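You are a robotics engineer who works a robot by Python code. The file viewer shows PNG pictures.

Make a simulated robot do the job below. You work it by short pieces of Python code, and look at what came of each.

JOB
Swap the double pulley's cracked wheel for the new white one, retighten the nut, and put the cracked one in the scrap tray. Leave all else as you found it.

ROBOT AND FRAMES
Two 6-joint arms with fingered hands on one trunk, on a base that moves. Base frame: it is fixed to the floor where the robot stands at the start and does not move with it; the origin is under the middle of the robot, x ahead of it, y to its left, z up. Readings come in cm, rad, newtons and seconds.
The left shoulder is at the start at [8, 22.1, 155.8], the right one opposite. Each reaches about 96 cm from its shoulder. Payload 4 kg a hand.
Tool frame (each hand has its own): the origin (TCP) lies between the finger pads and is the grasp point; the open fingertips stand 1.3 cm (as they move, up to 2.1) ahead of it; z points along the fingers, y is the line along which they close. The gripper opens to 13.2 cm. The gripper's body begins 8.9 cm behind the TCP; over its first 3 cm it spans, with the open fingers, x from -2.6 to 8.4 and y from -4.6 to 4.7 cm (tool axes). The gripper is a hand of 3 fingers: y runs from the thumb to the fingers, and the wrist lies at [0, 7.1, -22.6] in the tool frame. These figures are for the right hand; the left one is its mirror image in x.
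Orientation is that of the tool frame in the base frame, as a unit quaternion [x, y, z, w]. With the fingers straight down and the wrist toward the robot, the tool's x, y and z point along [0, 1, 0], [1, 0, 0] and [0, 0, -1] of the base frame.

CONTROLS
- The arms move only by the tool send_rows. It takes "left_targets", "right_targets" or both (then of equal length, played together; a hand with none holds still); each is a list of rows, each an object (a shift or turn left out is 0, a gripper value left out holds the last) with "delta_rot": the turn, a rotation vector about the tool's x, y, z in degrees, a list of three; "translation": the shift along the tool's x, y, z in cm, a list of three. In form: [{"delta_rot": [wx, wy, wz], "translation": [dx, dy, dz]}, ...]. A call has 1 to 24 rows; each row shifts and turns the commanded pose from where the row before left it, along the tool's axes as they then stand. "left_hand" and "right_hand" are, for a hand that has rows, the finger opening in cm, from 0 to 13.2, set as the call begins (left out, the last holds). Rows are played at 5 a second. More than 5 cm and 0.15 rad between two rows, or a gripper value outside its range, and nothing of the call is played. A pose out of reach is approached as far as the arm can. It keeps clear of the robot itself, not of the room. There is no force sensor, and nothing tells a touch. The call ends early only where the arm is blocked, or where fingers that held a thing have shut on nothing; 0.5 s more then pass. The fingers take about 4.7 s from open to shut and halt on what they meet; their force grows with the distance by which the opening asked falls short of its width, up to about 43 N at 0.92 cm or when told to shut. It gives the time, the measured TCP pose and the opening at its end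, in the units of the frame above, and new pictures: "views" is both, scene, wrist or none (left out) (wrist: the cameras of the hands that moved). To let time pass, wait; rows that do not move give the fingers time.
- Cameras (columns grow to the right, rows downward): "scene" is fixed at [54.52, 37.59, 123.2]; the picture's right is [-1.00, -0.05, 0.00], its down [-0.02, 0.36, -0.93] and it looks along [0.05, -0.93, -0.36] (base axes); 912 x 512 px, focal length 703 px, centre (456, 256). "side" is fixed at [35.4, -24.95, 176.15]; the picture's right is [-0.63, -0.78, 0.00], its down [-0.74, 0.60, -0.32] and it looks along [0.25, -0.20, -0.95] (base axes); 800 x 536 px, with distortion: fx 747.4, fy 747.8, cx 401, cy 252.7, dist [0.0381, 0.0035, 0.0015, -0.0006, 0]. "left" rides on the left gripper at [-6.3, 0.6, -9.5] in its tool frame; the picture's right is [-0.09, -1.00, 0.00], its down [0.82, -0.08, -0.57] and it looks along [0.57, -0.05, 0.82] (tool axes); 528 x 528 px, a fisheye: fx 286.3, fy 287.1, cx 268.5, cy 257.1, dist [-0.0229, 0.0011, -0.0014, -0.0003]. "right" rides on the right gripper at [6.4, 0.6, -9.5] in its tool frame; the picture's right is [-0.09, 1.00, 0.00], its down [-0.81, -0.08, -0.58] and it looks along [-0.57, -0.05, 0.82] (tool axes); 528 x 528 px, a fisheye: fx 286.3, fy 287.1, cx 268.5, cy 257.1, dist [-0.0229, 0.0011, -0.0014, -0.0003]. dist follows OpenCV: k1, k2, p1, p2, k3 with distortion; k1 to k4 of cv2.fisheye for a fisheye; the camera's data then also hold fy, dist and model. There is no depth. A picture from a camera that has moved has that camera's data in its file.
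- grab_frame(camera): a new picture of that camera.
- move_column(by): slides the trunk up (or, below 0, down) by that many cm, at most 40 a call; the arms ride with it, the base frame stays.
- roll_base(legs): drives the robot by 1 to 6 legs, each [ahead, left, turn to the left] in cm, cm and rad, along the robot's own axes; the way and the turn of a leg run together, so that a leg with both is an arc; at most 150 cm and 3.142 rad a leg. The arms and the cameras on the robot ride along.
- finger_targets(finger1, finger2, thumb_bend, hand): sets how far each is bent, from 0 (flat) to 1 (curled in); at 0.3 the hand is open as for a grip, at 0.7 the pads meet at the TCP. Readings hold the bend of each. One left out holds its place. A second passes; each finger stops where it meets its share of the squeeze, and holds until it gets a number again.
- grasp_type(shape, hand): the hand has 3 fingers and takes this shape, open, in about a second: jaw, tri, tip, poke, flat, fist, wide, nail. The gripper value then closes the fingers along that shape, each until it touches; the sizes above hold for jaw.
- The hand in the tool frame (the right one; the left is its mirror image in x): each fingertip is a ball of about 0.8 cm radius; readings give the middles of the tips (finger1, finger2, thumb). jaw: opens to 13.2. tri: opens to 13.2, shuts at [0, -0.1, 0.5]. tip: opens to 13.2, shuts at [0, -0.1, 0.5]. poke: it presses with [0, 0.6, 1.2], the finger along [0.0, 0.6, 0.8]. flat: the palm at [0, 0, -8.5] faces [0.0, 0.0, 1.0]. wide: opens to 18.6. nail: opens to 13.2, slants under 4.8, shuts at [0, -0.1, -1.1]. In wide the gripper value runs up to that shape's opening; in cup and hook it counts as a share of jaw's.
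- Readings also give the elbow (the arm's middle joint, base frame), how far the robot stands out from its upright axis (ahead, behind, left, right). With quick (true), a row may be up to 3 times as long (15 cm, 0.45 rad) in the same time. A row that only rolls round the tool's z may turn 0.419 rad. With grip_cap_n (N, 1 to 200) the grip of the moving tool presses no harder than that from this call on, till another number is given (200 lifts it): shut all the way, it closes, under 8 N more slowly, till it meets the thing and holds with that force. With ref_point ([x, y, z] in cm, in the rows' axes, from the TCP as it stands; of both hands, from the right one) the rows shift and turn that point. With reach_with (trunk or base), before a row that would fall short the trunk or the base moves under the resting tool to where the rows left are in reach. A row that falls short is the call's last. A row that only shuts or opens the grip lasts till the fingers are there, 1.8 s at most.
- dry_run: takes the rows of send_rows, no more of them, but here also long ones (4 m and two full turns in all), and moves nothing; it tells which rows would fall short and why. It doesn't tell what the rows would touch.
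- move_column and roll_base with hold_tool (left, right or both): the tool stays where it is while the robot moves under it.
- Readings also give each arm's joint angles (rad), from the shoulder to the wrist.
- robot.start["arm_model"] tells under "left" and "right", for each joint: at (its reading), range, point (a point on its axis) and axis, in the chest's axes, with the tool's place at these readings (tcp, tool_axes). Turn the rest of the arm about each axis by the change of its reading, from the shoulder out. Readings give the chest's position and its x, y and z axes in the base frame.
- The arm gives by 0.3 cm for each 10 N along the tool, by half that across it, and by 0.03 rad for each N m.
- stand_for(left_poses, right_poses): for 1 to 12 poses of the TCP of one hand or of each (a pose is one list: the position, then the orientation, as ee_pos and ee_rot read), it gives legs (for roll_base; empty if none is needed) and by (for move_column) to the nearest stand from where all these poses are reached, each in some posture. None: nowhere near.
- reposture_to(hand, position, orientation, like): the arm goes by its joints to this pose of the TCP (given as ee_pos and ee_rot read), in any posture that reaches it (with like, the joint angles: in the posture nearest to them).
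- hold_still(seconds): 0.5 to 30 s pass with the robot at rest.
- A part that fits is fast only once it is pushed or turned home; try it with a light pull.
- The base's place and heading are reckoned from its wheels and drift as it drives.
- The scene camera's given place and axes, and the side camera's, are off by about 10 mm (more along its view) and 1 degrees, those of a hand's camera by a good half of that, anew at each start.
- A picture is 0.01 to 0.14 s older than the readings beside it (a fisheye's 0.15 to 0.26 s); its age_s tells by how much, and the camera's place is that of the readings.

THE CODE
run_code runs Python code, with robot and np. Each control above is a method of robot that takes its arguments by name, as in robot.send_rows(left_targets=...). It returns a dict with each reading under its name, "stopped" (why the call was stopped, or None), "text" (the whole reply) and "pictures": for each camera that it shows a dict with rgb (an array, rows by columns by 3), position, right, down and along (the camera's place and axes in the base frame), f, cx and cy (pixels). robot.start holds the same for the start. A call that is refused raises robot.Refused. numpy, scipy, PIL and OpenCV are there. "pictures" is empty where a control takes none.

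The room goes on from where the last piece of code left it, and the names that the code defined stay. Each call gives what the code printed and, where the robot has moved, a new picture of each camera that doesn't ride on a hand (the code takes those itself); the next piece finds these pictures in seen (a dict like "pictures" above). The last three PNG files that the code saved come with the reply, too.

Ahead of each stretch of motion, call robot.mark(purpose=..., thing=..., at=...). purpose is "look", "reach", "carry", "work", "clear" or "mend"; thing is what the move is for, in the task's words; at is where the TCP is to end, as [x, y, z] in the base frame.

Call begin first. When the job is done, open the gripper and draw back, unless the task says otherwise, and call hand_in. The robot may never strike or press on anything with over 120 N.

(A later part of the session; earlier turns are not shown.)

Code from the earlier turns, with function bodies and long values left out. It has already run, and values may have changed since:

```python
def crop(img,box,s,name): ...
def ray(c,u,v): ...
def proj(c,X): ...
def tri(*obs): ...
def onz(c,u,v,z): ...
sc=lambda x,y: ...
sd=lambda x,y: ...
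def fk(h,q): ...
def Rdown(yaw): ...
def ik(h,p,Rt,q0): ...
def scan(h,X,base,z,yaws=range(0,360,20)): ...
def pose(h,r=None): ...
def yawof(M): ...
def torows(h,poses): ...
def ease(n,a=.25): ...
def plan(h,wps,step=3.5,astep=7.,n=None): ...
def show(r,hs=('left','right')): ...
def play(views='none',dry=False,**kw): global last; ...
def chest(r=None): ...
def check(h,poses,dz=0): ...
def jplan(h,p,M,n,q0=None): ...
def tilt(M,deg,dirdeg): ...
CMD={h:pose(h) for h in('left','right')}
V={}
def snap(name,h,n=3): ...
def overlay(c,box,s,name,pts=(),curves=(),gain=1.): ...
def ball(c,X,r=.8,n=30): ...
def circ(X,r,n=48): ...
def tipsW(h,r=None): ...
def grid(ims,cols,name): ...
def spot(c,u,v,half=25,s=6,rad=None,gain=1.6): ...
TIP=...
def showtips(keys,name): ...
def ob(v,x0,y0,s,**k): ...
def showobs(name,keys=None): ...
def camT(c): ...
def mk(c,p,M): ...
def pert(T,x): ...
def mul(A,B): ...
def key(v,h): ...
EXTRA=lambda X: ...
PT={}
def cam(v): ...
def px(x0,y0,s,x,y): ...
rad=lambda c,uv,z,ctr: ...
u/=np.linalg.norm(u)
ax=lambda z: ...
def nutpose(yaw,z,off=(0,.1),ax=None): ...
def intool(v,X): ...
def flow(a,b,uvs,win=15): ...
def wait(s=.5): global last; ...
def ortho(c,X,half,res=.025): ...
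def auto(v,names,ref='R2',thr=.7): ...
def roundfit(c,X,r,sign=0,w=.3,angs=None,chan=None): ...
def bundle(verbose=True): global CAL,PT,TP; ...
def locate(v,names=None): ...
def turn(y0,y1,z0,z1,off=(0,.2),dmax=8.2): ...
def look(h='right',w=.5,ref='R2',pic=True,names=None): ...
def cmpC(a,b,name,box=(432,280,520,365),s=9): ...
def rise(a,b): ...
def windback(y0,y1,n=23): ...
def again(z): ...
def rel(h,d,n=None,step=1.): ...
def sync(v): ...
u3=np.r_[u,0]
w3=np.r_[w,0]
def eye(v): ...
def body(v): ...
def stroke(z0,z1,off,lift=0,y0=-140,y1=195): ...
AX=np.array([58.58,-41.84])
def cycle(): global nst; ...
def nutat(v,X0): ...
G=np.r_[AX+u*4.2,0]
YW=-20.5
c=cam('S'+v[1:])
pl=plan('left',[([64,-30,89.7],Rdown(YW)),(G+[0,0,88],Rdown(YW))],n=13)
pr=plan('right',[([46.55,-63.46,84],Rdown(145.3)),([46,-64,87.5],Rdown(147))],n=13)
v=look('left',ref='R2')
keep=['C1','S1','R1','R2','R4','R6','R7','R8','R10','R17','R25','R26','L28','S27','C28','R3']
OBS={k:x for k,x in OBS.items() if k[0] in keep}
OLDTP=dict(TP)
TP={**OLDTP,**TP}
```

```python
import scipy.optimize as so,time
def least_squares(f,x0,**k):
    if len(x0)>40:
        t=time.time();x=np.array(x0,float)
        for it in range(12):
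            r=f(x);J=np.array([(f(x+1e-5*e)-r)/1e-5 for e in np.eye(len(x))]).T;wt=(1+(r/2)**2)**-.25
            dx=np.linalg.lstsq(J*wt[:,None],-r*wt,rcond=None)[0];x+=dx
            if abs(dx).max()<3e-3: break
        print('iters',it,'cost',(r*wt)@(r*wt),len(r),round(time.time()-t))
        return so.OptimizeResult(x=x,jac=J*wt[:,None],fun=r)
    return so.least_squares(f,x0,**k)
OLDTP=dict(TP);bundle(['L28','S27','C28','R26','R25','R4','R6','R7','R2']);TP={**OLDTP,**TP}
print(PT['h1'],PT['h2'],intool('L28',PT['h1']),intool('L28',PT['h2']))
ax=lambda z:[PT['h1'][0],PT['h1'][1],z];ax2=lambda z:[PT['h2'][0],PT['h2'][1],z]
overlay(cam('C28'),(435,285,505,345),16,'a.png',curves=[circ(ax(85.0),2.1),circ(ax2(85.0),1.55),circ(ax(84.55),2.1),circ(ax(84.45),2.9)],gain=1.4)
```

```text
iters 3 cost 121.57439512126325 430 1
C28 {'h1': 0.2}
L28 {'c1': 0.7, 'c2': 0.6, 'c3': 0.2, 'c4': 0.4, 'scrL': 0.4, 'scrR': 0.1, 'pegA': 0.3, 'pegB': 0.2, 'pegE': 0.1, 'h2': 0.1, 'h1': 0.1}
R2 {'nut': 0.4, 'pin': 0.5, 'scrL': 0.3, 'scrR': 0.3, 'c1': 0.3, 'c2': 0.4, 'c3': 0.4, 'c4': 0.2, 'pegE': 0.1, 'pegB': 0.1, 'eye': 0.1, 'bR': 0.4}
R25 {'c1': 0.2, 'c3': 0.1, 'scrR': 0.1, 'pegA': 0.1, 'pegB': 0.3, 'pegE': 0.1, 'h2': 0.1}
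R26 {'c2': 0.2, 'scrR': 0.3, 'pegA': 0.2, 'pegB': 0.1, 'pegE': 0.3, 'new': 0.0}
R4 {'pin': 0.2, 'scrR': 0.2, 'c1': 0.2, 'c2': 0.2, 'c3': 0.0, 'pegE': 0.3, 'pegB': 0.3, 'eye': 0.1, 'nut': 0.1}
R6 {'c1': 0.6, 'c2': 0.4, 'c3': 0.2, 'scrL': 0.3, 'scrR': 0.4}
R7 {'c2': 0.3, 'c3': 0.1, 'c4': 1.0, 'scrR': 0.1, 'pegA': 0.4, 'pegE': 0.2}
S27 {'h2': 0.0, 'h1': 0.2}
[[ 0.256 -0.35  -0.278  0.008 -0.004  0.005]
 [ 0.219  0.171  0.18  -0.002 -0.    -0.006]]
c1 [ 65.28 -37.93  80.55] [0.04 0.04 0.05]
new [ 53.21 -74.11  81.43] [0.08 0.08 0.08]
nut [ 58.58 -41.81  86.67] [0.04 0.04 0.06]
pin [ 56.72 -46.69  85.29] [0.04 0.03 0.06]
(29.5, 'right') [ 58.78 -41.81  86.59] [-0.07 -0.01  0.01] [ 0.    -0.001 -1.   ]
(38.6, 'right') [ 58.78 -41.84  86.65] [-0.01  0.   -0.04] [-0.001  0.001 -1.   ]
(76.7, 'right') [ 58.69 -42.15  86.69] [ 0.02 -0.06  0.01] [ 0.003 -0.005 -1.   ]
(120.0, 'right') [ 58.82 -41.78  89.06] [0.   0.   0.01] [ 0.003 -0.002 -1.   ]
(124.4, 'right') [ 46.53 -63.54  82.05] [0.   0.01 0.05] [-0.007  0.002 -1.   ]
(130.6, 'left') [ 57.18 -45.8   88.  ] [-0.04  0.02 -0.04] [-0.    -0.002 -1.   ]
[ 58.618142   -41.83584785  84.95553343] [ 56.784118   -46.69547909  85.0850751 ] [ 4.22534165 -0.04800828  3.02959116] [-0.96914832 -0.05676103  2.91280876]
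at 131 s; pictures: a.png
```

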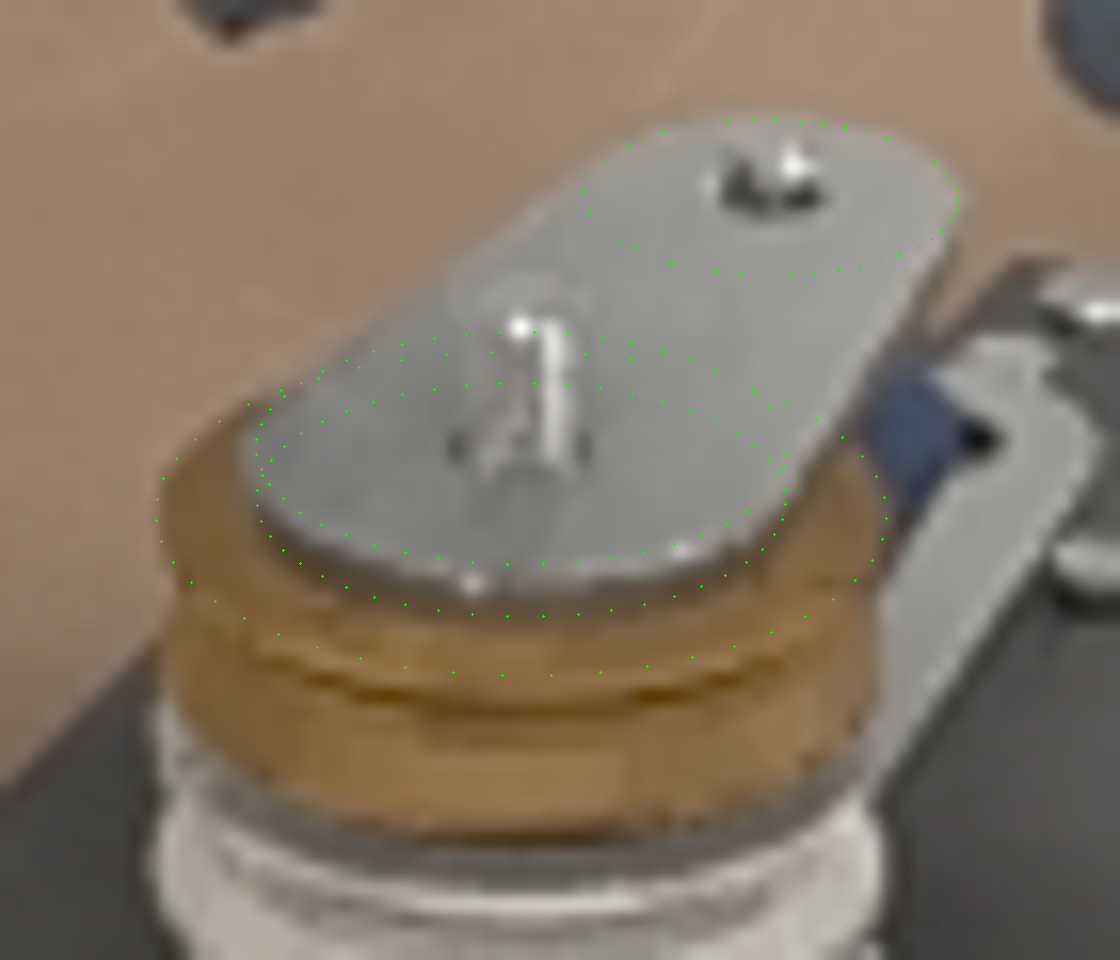

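```python
sync('L28');H1=PT['h1'].copy();H2=PT['h2'].copy();uu=(H2-H1)[:2];uu/=np.linalg.norm(uu)
G=np.r_[H1[:2]+uu*4.3,0];YW=-20.5
play(left=plan('left',[(G+[0,0,85.22],Rdown(YW))],n=5),left_hand=4.9)
v=look('left',ref='L28',pic=False);print(intool(v,H1),intool(v,H2));t=intool(v,H2)
crop(V[v]['rgb'],(110,60,430,360),3.5,'c.png')
if abs(t[1])<.13 and abs(t[2]-.14)<.13:
    play(left=[CMD['left']],left_hand=0,grip_cap_n=18)
    v=look('left',ref='L28',pic=False)
crop(V[v]['rgb'],(110,60,430,360),3.5,'a.png');crop(V['C'+v[1:]]['rgb'],(410,260,540,370),8,'b.png')
```

```text
t 132.2 stopped None chest [10.92, -41.77, 155.85]
  left [ 56.98 -45.78  85.23] yaw -20.7 z [-0.002 -0.001 -1.   ] err [-0.12  0.08  0.01] [-0.07  0.09 -0.18] open 4.7 tips [[-1.18, 3.14, 0.56], [1.19, 3.15, 0.65], [0.02, -3.32, 0.41]] q [-0.56  0.62  0.    0.46  0.14 -1.76  0.18]
L29 tcp [ 57.05 -45.8   85.15] vs reading [0.   0.   0.04] vs cmd [-0.05  0.06 -0.07] z [ 0.001 -0.005 -1.   ] yaw -20.6 n 8 maxres 0.7
[4.26076447 0.06833195 0.17845768] [-0.93396705  0.06369847  0.07270417]
t 134.1 stopped None chest [10.93, -41.79, 155.85]
  left [ 56.99 -45.8   85.2 ] yaw -20.7 z [-0.002 -0.001 -1.   ] err [-0.11  0.06 -0.02] [-0.07  0.09 -0.18] open 2.96 tips [[-1.2, 2.1, 0.51], [1.15, 2.39, 0.47], [-0.07, -2.25, 0.29]] q [-0.56  0.62  0.    0.46  0.14 -1.76  0.18]
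L30 tcp [ 57.06 -45.82  85.14] vs reading [ 0.02 -0.01  0.04] vs cmd [-0.04  0.04 -0.08] z [-0.    -0.004 -1.   ] yaw -20.6 n 8 maxres 1.8
at 135 s; pictures: scene, side, c.png, a.png, b.png
```

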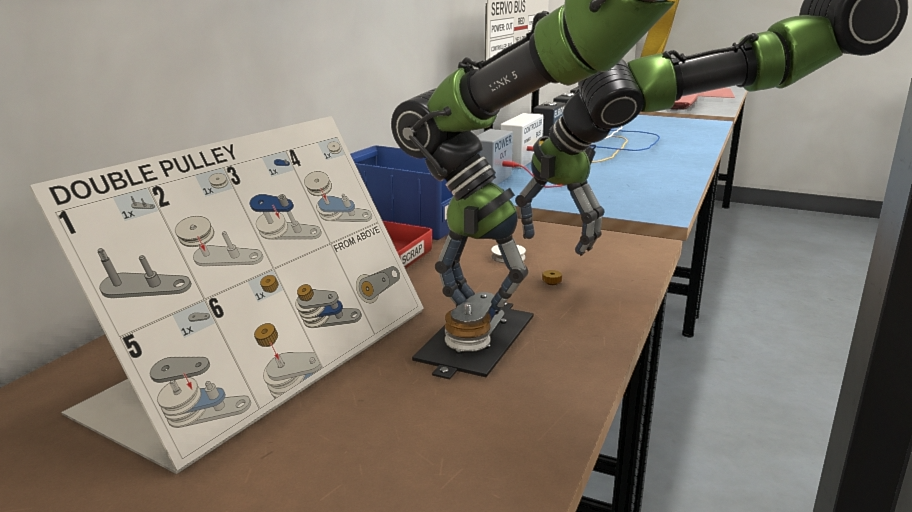

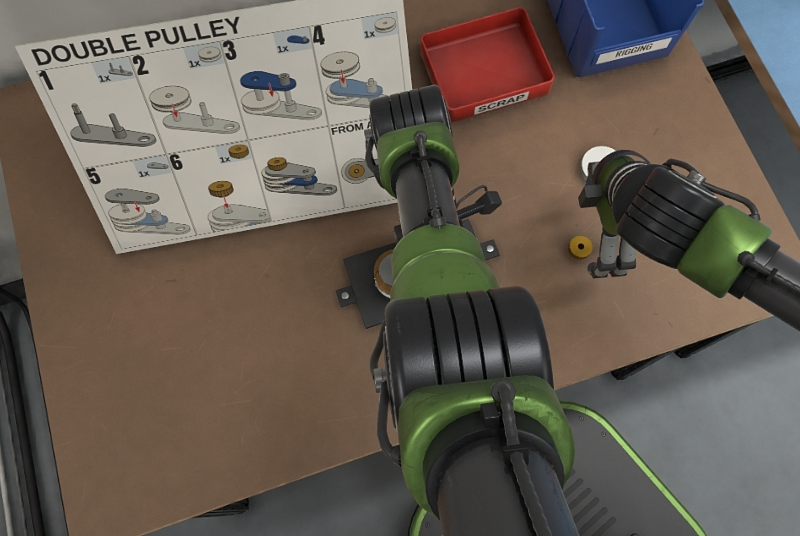

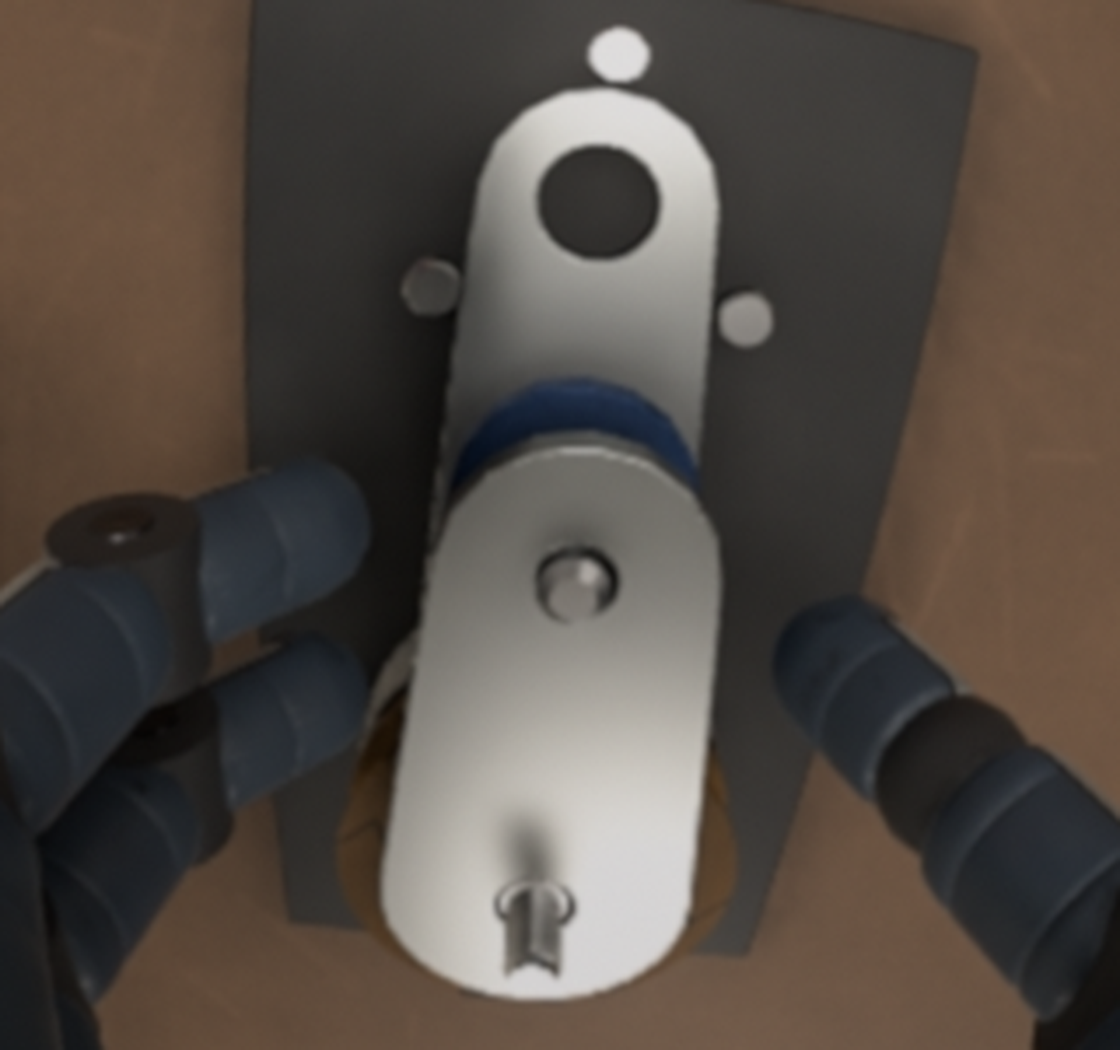

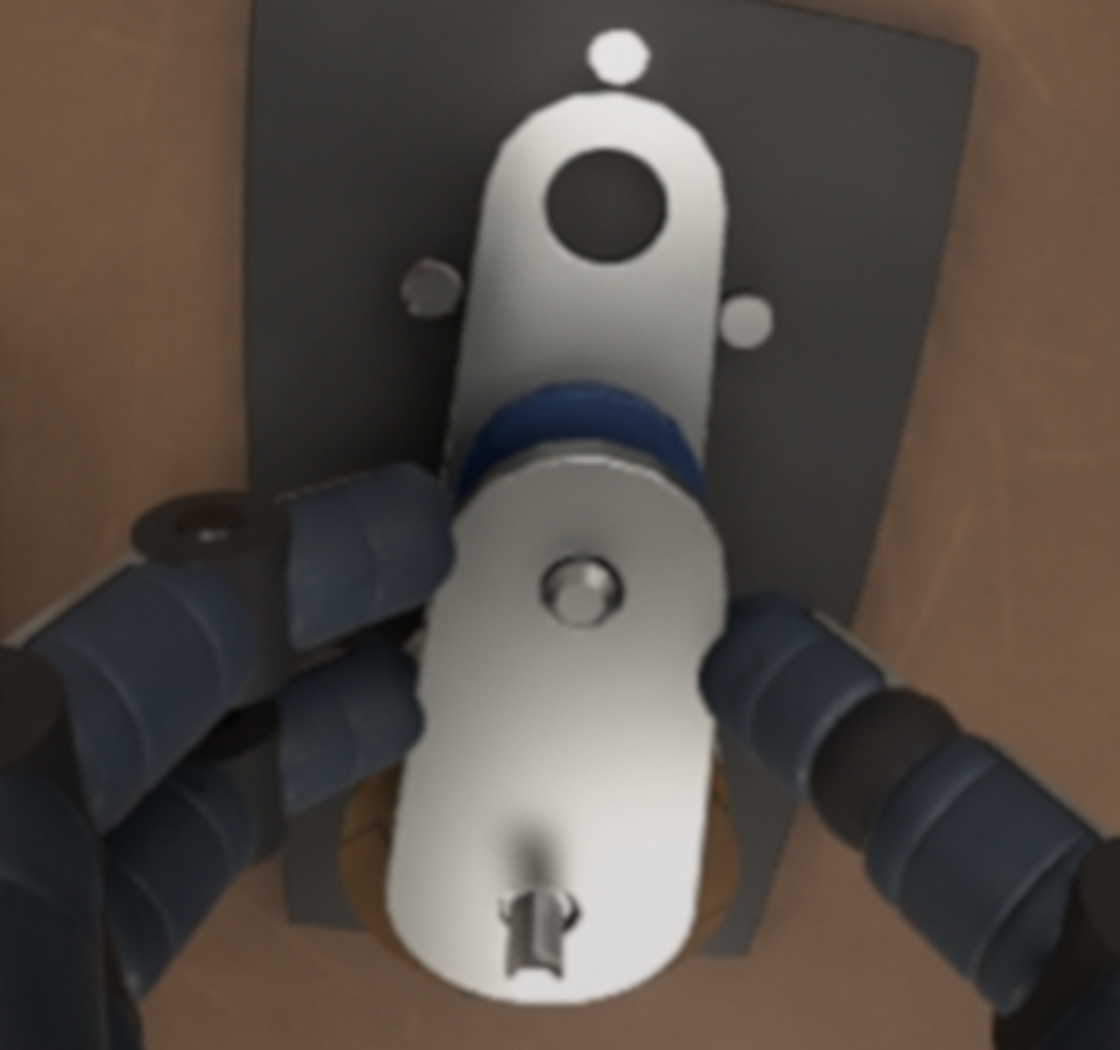

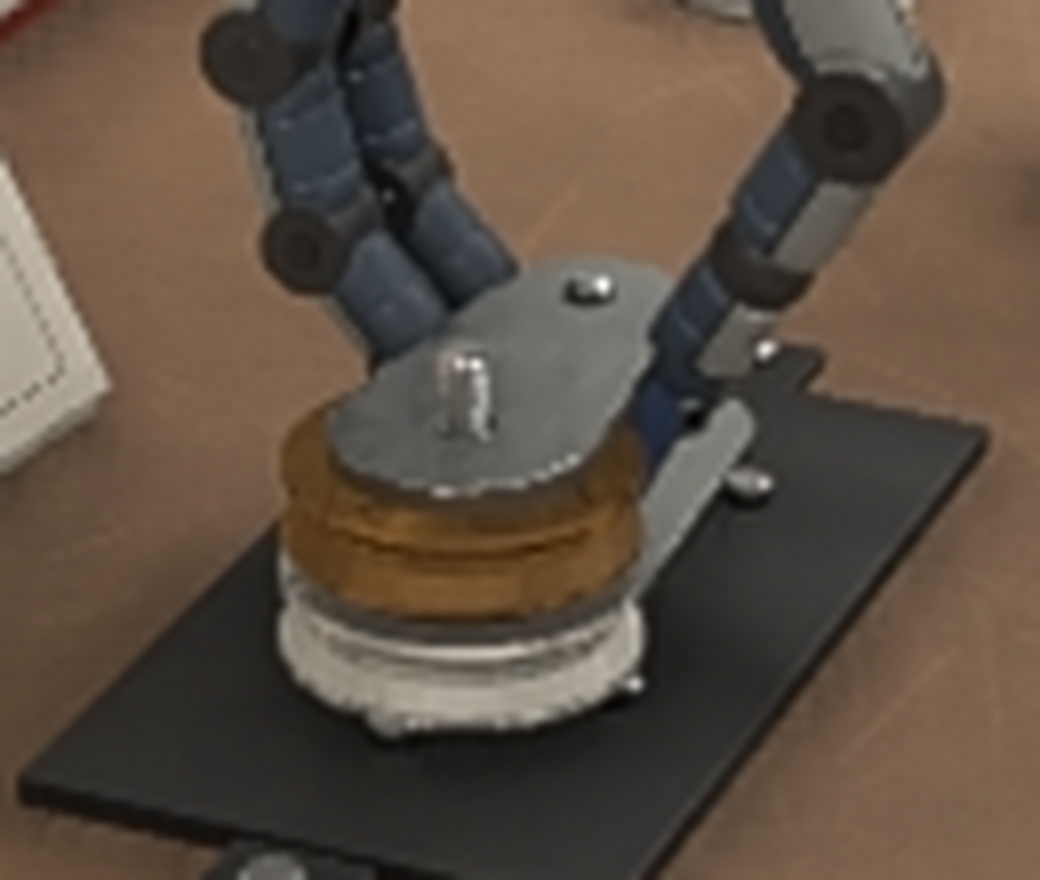

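```python
robot.mark(purpose='carry',thing='top plate of the pulley',at=(G+[0,0,88]).round(1).tolist())
play(left=rel('left',u3*.06+w3*.04+[0,0,.4],n=3));v=look('left',ref='L28',pic=False);b=body(v);eye(v)
crop(V[v]['rgb'],(110,60,430,360),3.5,'c.png')
if b<.1:
    play(left=rel('left',[0,0,2.3],n=8));v=look('left',ref='L28',pic=False);b=body(v);eye(v)
crop(V[v]['rgb'],(110,60,430,360),3.5,'a.png');crop(V['C'+v[1:]]['rgb'],(410,250,540,370),8,'b.png')
```

```text
t 135.6 stopped None chest [10.93, -41.77, 155.85]
  left [ 57.09 -45.93  85.69] yaw -20.7 z [-0.002 -0.001 -1.   ] err [-0.03 -0.    0.07] [-0.07  0.09 -0.18] open 2.96 tips [[-1.2, 2.1, 0.51], [1.15, 2.39, 0.47], [-0.07, -2.25, 0.29]] q [-0.56  0.6   0.    0.5   0.14 -1.78  0.19]
L31 tcp [ 57.11 -45.94  85.56] vs reading [ 0.01  0.01 -0.03] vs cmd [-0.01 -0.01 -0.06] z [-0.001 -0.004 -1.   ] yaw -20.6 n 8 maxres 1.7
L31 pulley lift -0.01
L31 eye u,w -0.03 -0.05 0.8 0.012
t 138.0 stopped None chest [10.91, -41.76, 155.85]
  left [ 57.   -45.85  87.95] yaw -20.7 z [-0.002 -0.001 -1.   ] err [-0.12  0.08  0.03] [-0.07  0.09 -0.18] open 2.96 tips [[-1.2, 2.1, 0.51], [1.15, 2.39, 0.47], [-0.07, -2.25, 0.29]] q [-0.56  0.52  0.    0.72  0.14 -1.92  0.21]
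L32 tcp [ 57.09 -45.92  87.87] vs reading [ 0.06  0.   -0.08] vs cmd [-0.03  0.01 -0.05] z [ 0.001 -0.003 -1.   ] yaw -20.9 n 8 maxres 1.1
L32 pulley lift 0.00
L32 eye u,w -0.02 -0.03 0.79 0.014
at 138 s; pictures: scene, side, c.png, a.png, b.png
```

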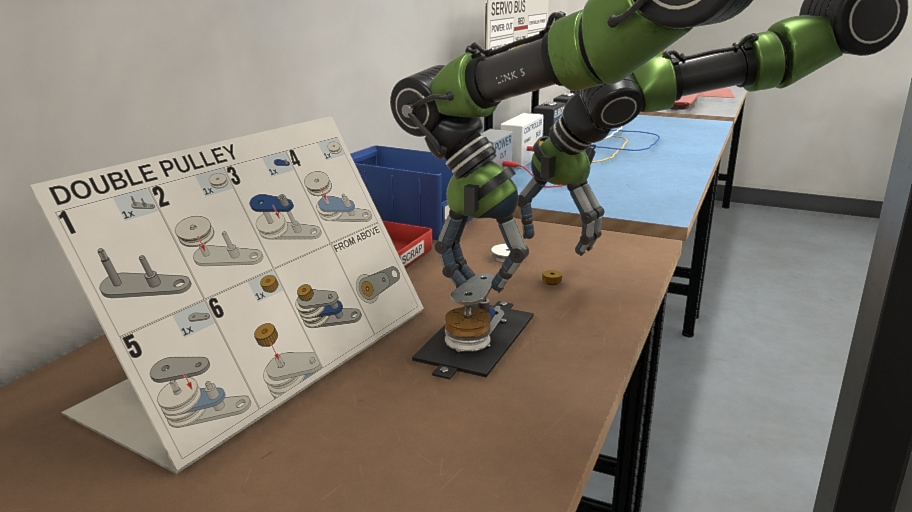

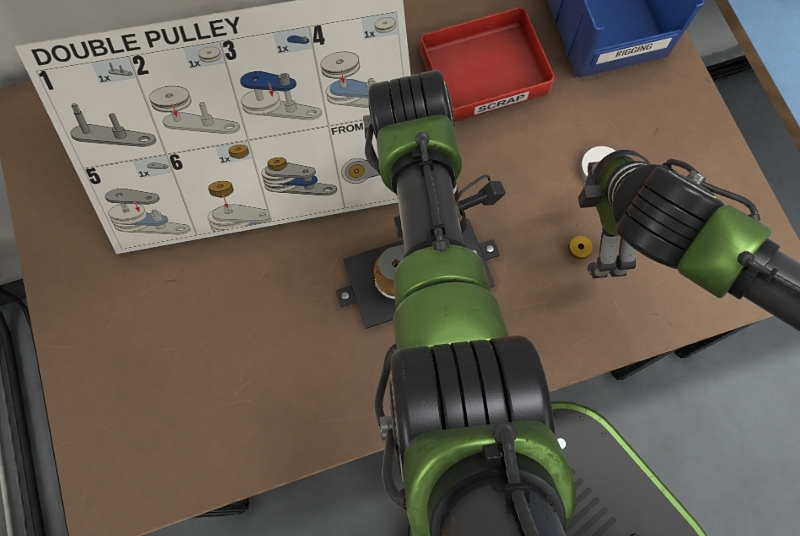

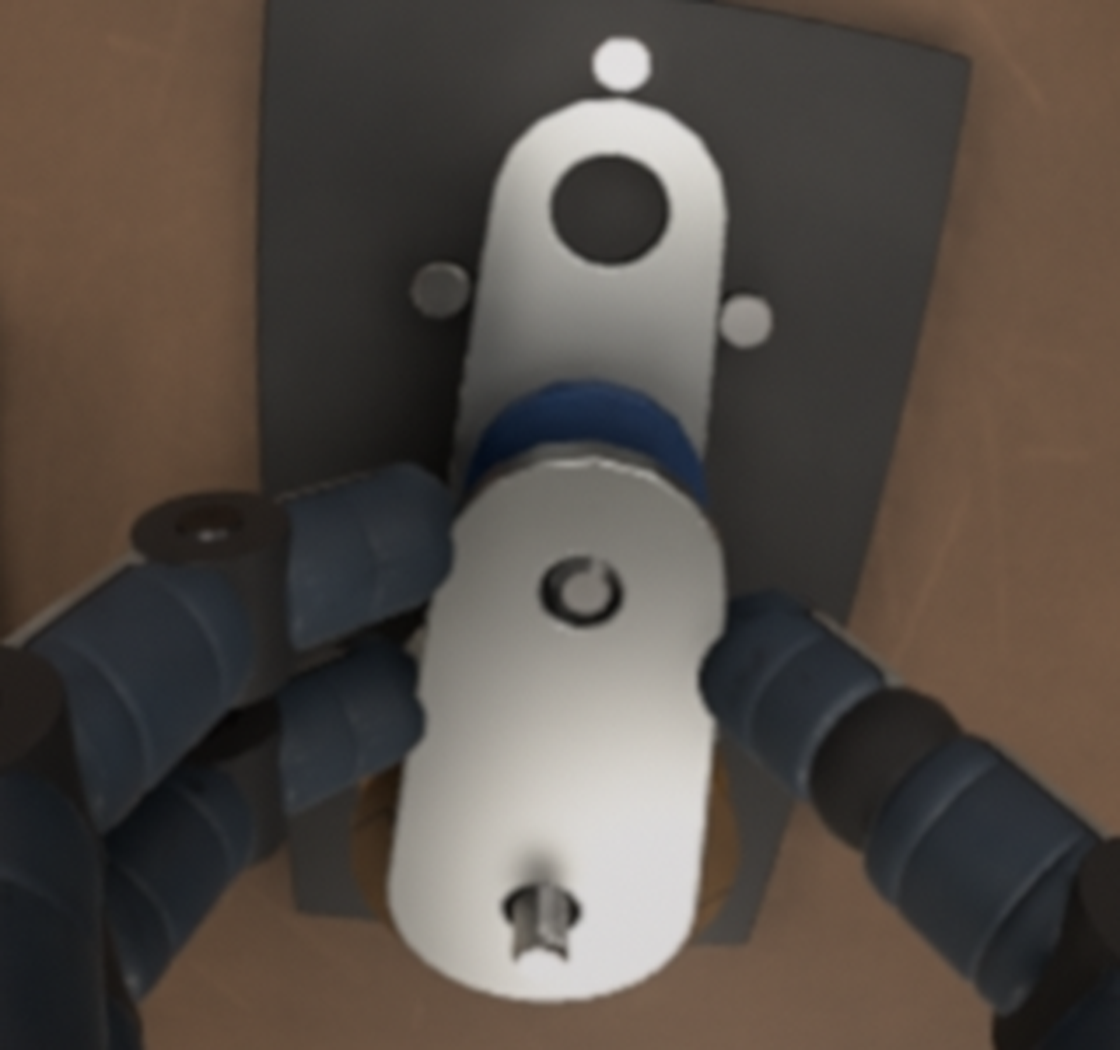

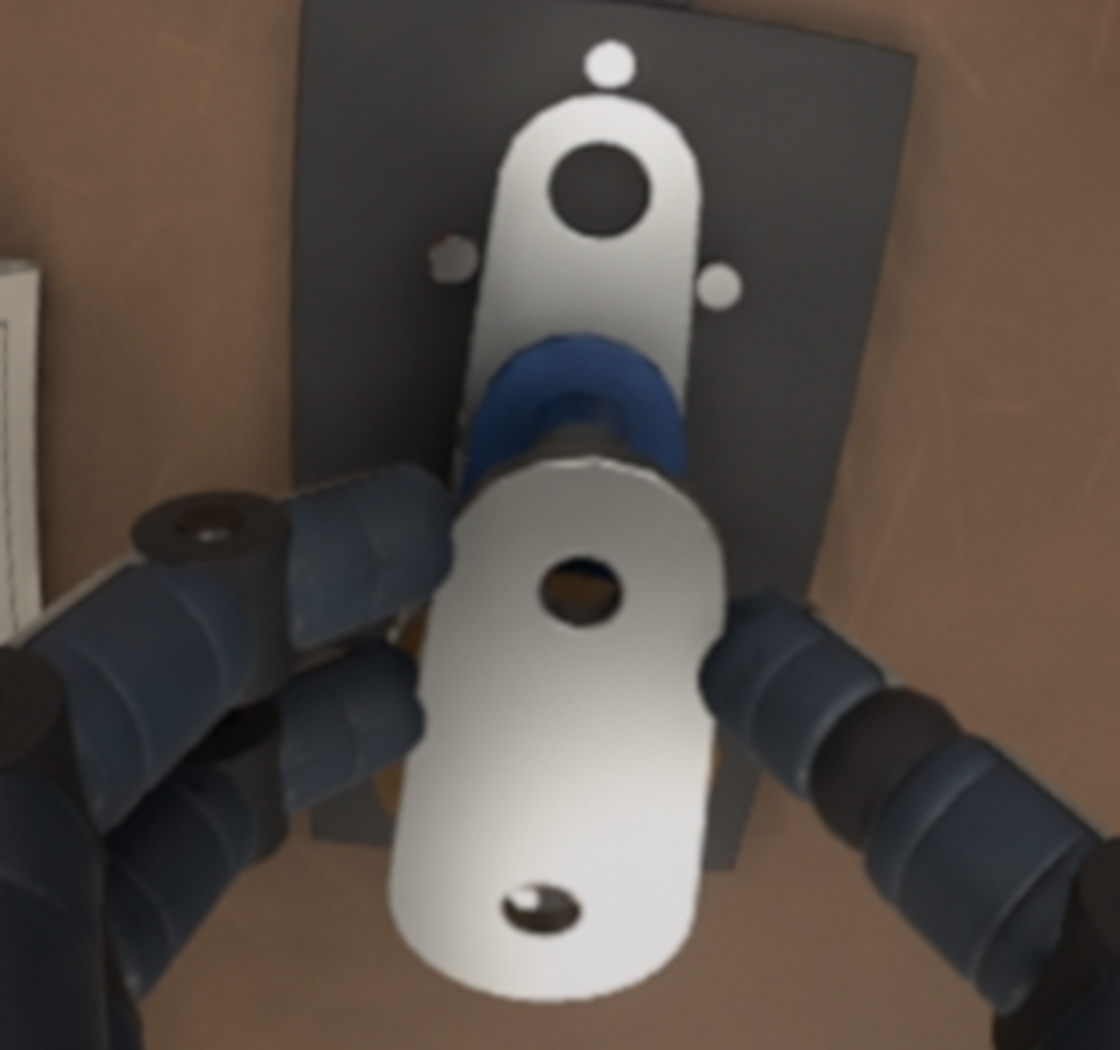

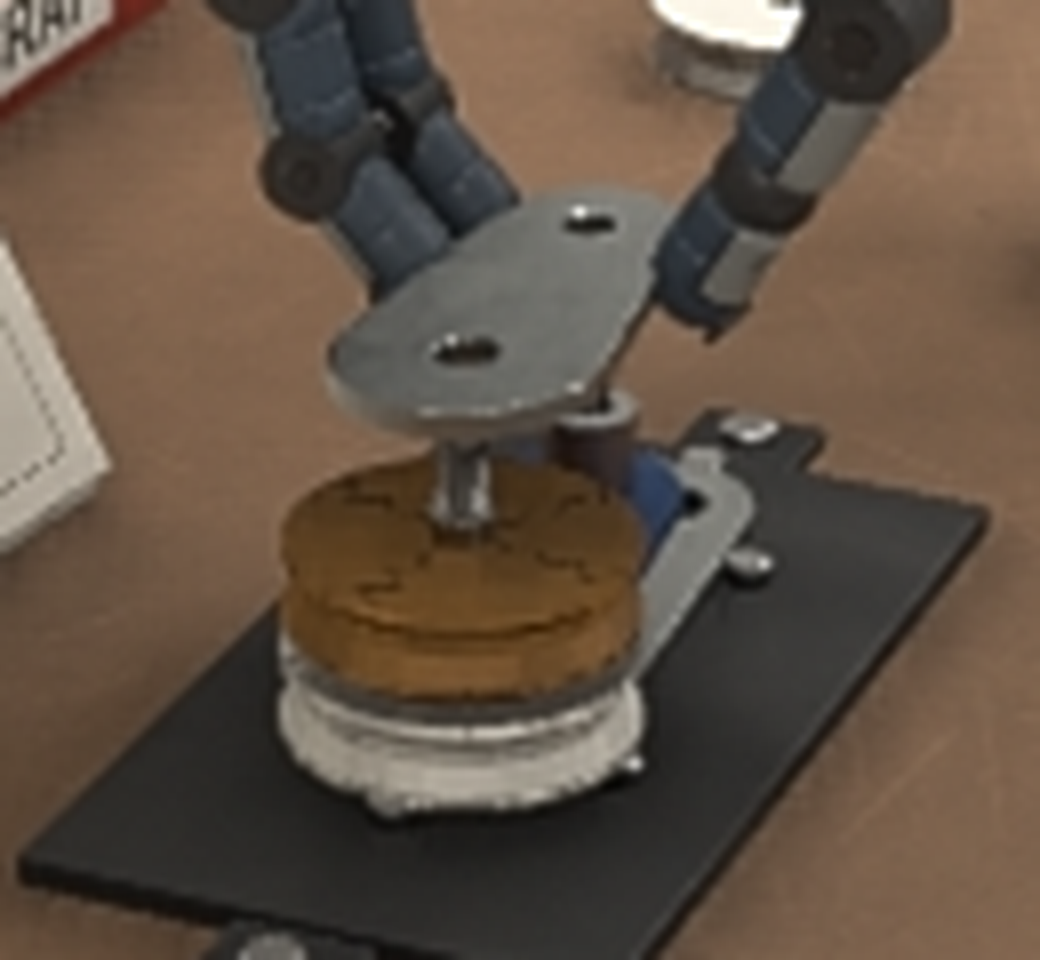

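```python
sync('L32')
pl=plan('left',[([63.5,-31,89.5],Rdown(YW)),([69.6,-18,92.8],Rdown(YW))],n=13);check('left',pl)
pr=plan('right',[([52,-53,88.8],Rdown(153)),([58.6,-41.8,88.3],Rdown(159.5))],n=12);check('right',pr)
pl=pl+[pl[-1]]*4;pr=[CMD['right']]*5+pr
play(left=pl,right=pr,dry=True)
robot.mark(purpose='reach',thing='cracked wheel',at=[58.6,-41.8,84.3])
play(left=pl,right=pr)
v=look(ref='R2');crop(V[v]['rgb'],(110,40,430,320),4,'a.png')
```

```text
left n 13 max err 0.000 elbow min 0.65 j5 max 2.00 j6 -0.35 0.19 end [-0.01  0.65  0.    0.65 -0.23 -1.96 -0.35]
right n 12 max err 0.000 elbow min 1.33 j5 max 1.13 j6 -2.15 -1.96 end [-0.63  0.11  0.    1.33 -0.64 -1.1  -1.96]
[17, 17] every row is in reach
left fingertips at the last pose, as now bent (base frame): [[70.9, -19.7, 92.5], [72.1, -17.5, 92.5], [67.2, -17.0, 92.7]]
right fingertips at the last pose, as now bent (base frame): [[53.7, -41.3, 87.7], [54.7, -39.1, 87.6], [63.2, -43.6, 87.7]]
t 143.4 stopped None chest [10.96, -41.6, 155.87]
  left [ 69.4  -17.89  93.06] yaw -20.2 z [-0.001  0.004 -1.   ] err [-0.2   0.11  0.26] [0.25 0.04 0.3 ] open 2.99 tips [[-1.2, 2.1, 0.51], [1.17, 2.31, 0.57], [0.03, -2.26, 0.39]] q [-0.01  0.61  0.    0.72 -0.24 -1.99 -0.36]
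  right [ 58.54 -41.77  88.14] yaw 159.2 z [-0.004 -0.001 -1.   ] err [-0.06  0.03 -0.16] [-0.04  0.25 -0.28] open 7.91 tips [[1.21, 4.86, 0.47], [-1.27, 4.71, 0.61], [0.03, -4.92, 0.44]] q [-0.64  0.11  0.    1.34 -0.65 -1.11 -1.95]
R33 tcp [ 58.56 -41.82  88.16] vs reading [ 0.03 -0.    0.07] vs cmd [-0.04 -0.02 -0.14] z [-0.003 -0.002 -1.   ] yaw 159.2 n 7 maxres 0.4
at 144 s; pictures: scene, side, b.png, c.png, a.png
```

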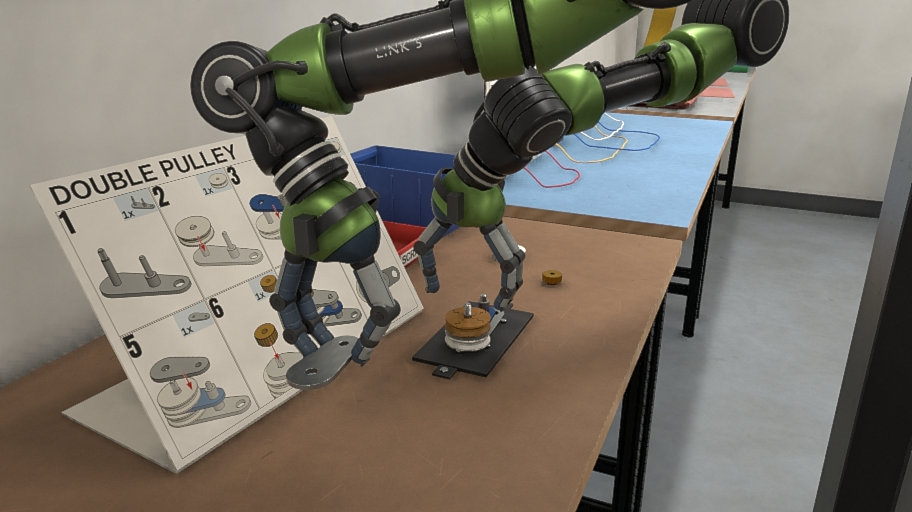

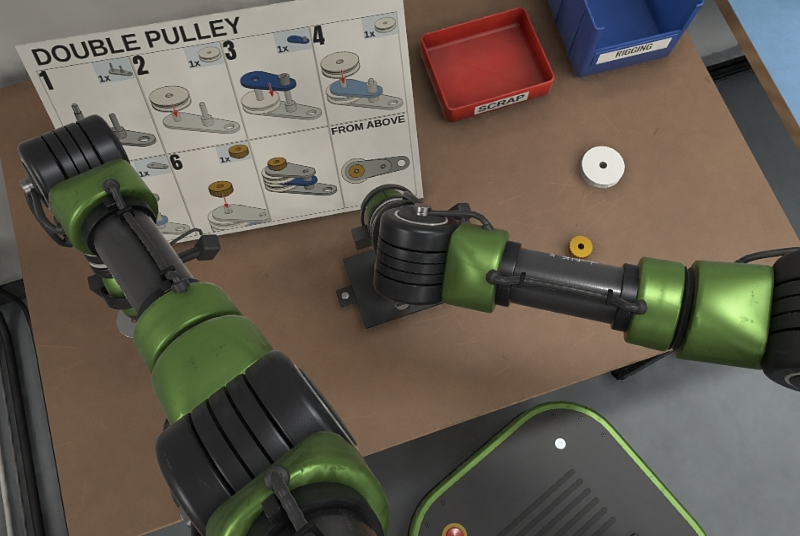

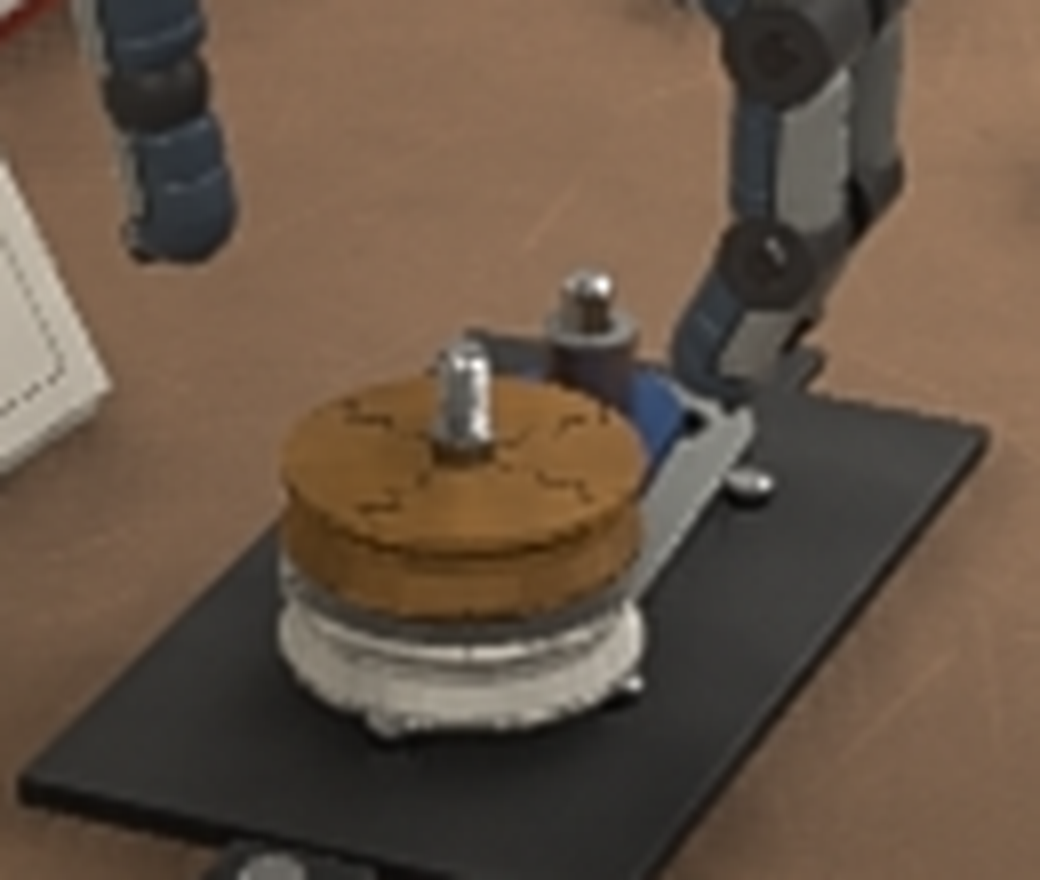

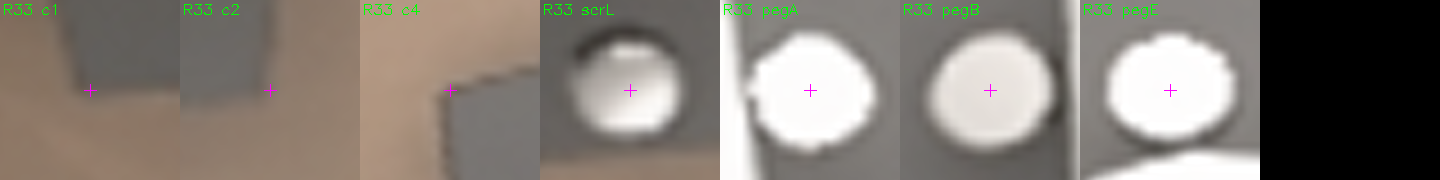

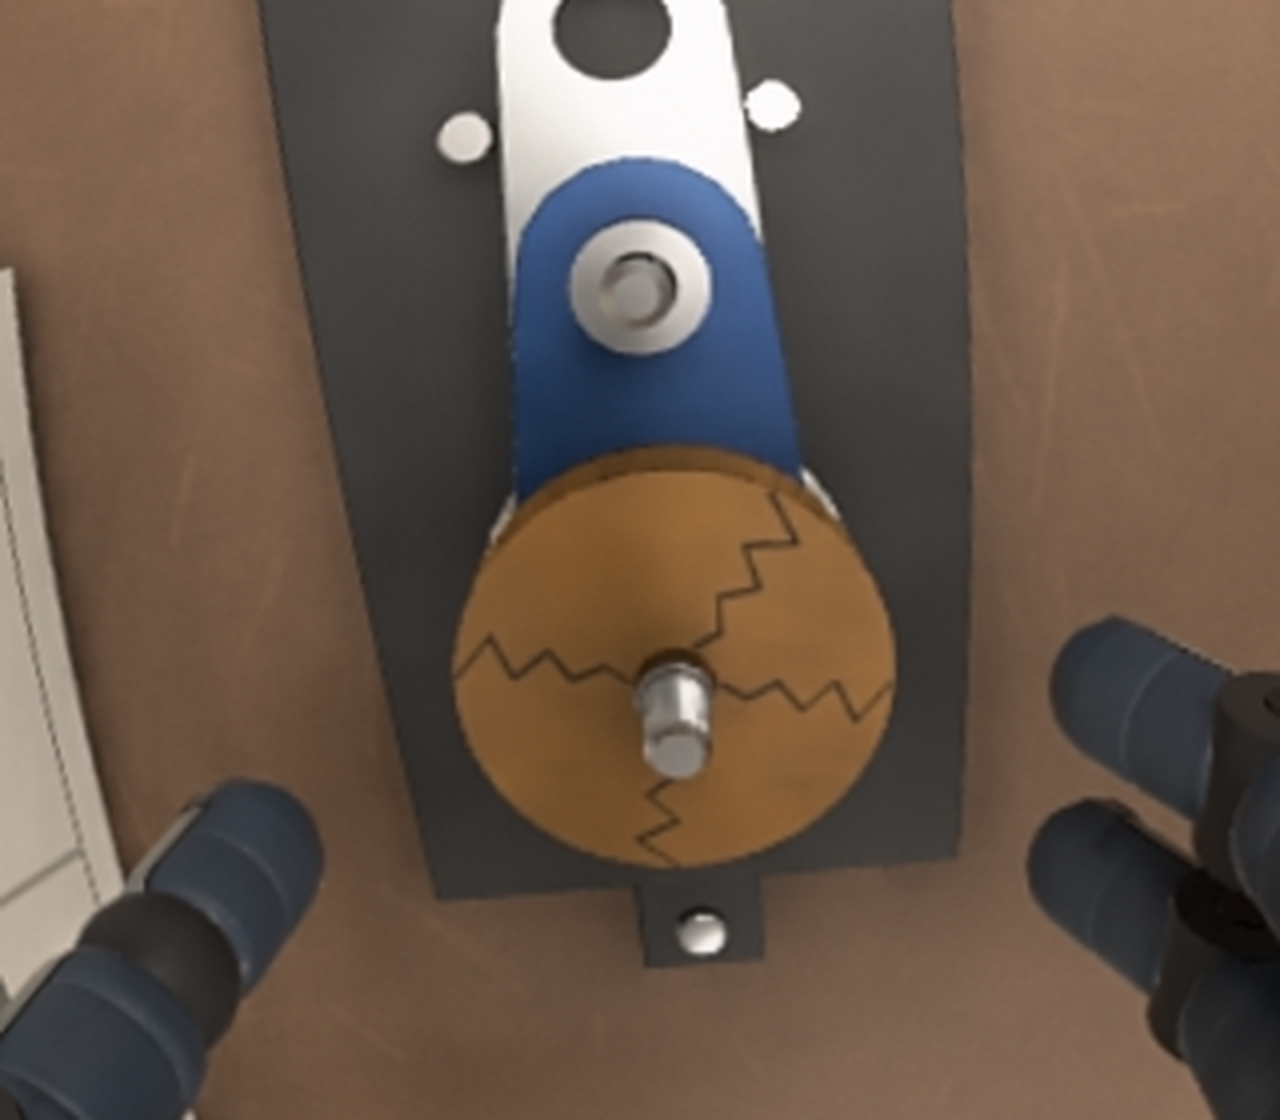

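```python
c=cam('R33');sync('R33')
ST,e=tri((c,*px(110,40,4,678,755)),(cam('C33'),*px(410,260,8,462,349)));print('stud',ST,e)
W,rr,e=roundfit(c,[58.6,-41.8,84.45],2.92,-1,.3,angs=np.arange(-55,195,5),chan=[1,0,-1]);print(W,rr,e)
play(right=plan('right',[nutpose(159.5,84.35,(0,.08),W[:2])],step=1.1),right_hand=7.4)
v=look(ref='R33',pic=False);W2,rr,e=roundfit(cam(v),W,2.92,-1,.3,angs=np.arange(-50,190,5),chan=[1,0,-1]);t=intool(v,W2);print(W2,rr,e,t)
print(tri((c,*proj(c,W)[0]),(cam(v),*proj(cam(v),W2)[0])))
crop(V[v]['rgb'],(110,60,450,360),3.5,'c.png')
if abs(t[0])<.13 and abs(t[1]-.08)<.15 and abs(t[2]+.1)<.2:
    play(right=[CMD['right']],right_hand=0,grip_cap_n=18)
    v=look(ref='R33',pic=False);body(v)
crop(V[v]['rgb'],(110,60,450,360),3.5,'a.png');crop(V['C'+v[1:]]['rgb'],(410,260,540,370),8,'b.png')
```

```text
stud [ 58.6  -41.78  86.32] [0.01, 0.01]
[ 58.59878306 -41.79386636  84.45      ] 2.920791144522447 0.011597729677880864
t 145.4 stopped None chest [10.98, -41.59, 155.87]
  right [ 58.68 -41.8   84.22] yaw 159.6 z [ 0.002 -0.003 -1.   ] err [ 0.01  0.02 -0.13] [-0.19 -0.13  0.14] open 7.29 tips [[1.21, 4.47, 0.55], [-1.15, 4.51, 0.57], [0.06, -4.61, 0.37]] q [-0.64  0.14  0.    1.17 -0.7  -1.   -1.86]
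R34 tcp [ 58.74 -41.87  84.21] vs reading [ 0.05 -0.11  0.02] vs cmd [ 0.07 -0.05 -0.14] z [ 0.003 -0.    -1.   ] yaw 159.7 n 5 maxres 0.3
[ 58.59681862 -41.8149058   84.45      ] 2.9159314036865305 0.012959787538128431 [-0.00375493  0.15717511 -0.23961272]
(array([ 58.62, -41.75,  84.35]), [0.0, 0.0])
t 147.6 stopped None chest [10.98, -41.6, 155.87]
  right [ 58.7  -41.81  84.22] yaw 159.6 z [ 0.003 -0.    -1.   ] err [ 0.03  0.01 -0.13] [-0.03 -0.16  0.14] open 5.02 tips [[1.22, 3.32, 0.51], [-1.26, 3.3, 0.5], [-0.05, -3.38, 0.31]] q [-0.64  0.14  0.    1.17 -0.7  -1.   -1.86]
R35 tcp [ 58.74 -41.88  84.21] vs reading [ 0.05 -0.12  0.03] vs cmd [ 0.07 -0.06 -0.14] z [ 0.003 -0.001 -1.   ] yaw 159.7 n 4 maxres 0.5
R35 pulley lift 0.01
at 148 s; pictures: scene, side, c.png, a.png, b.png
```

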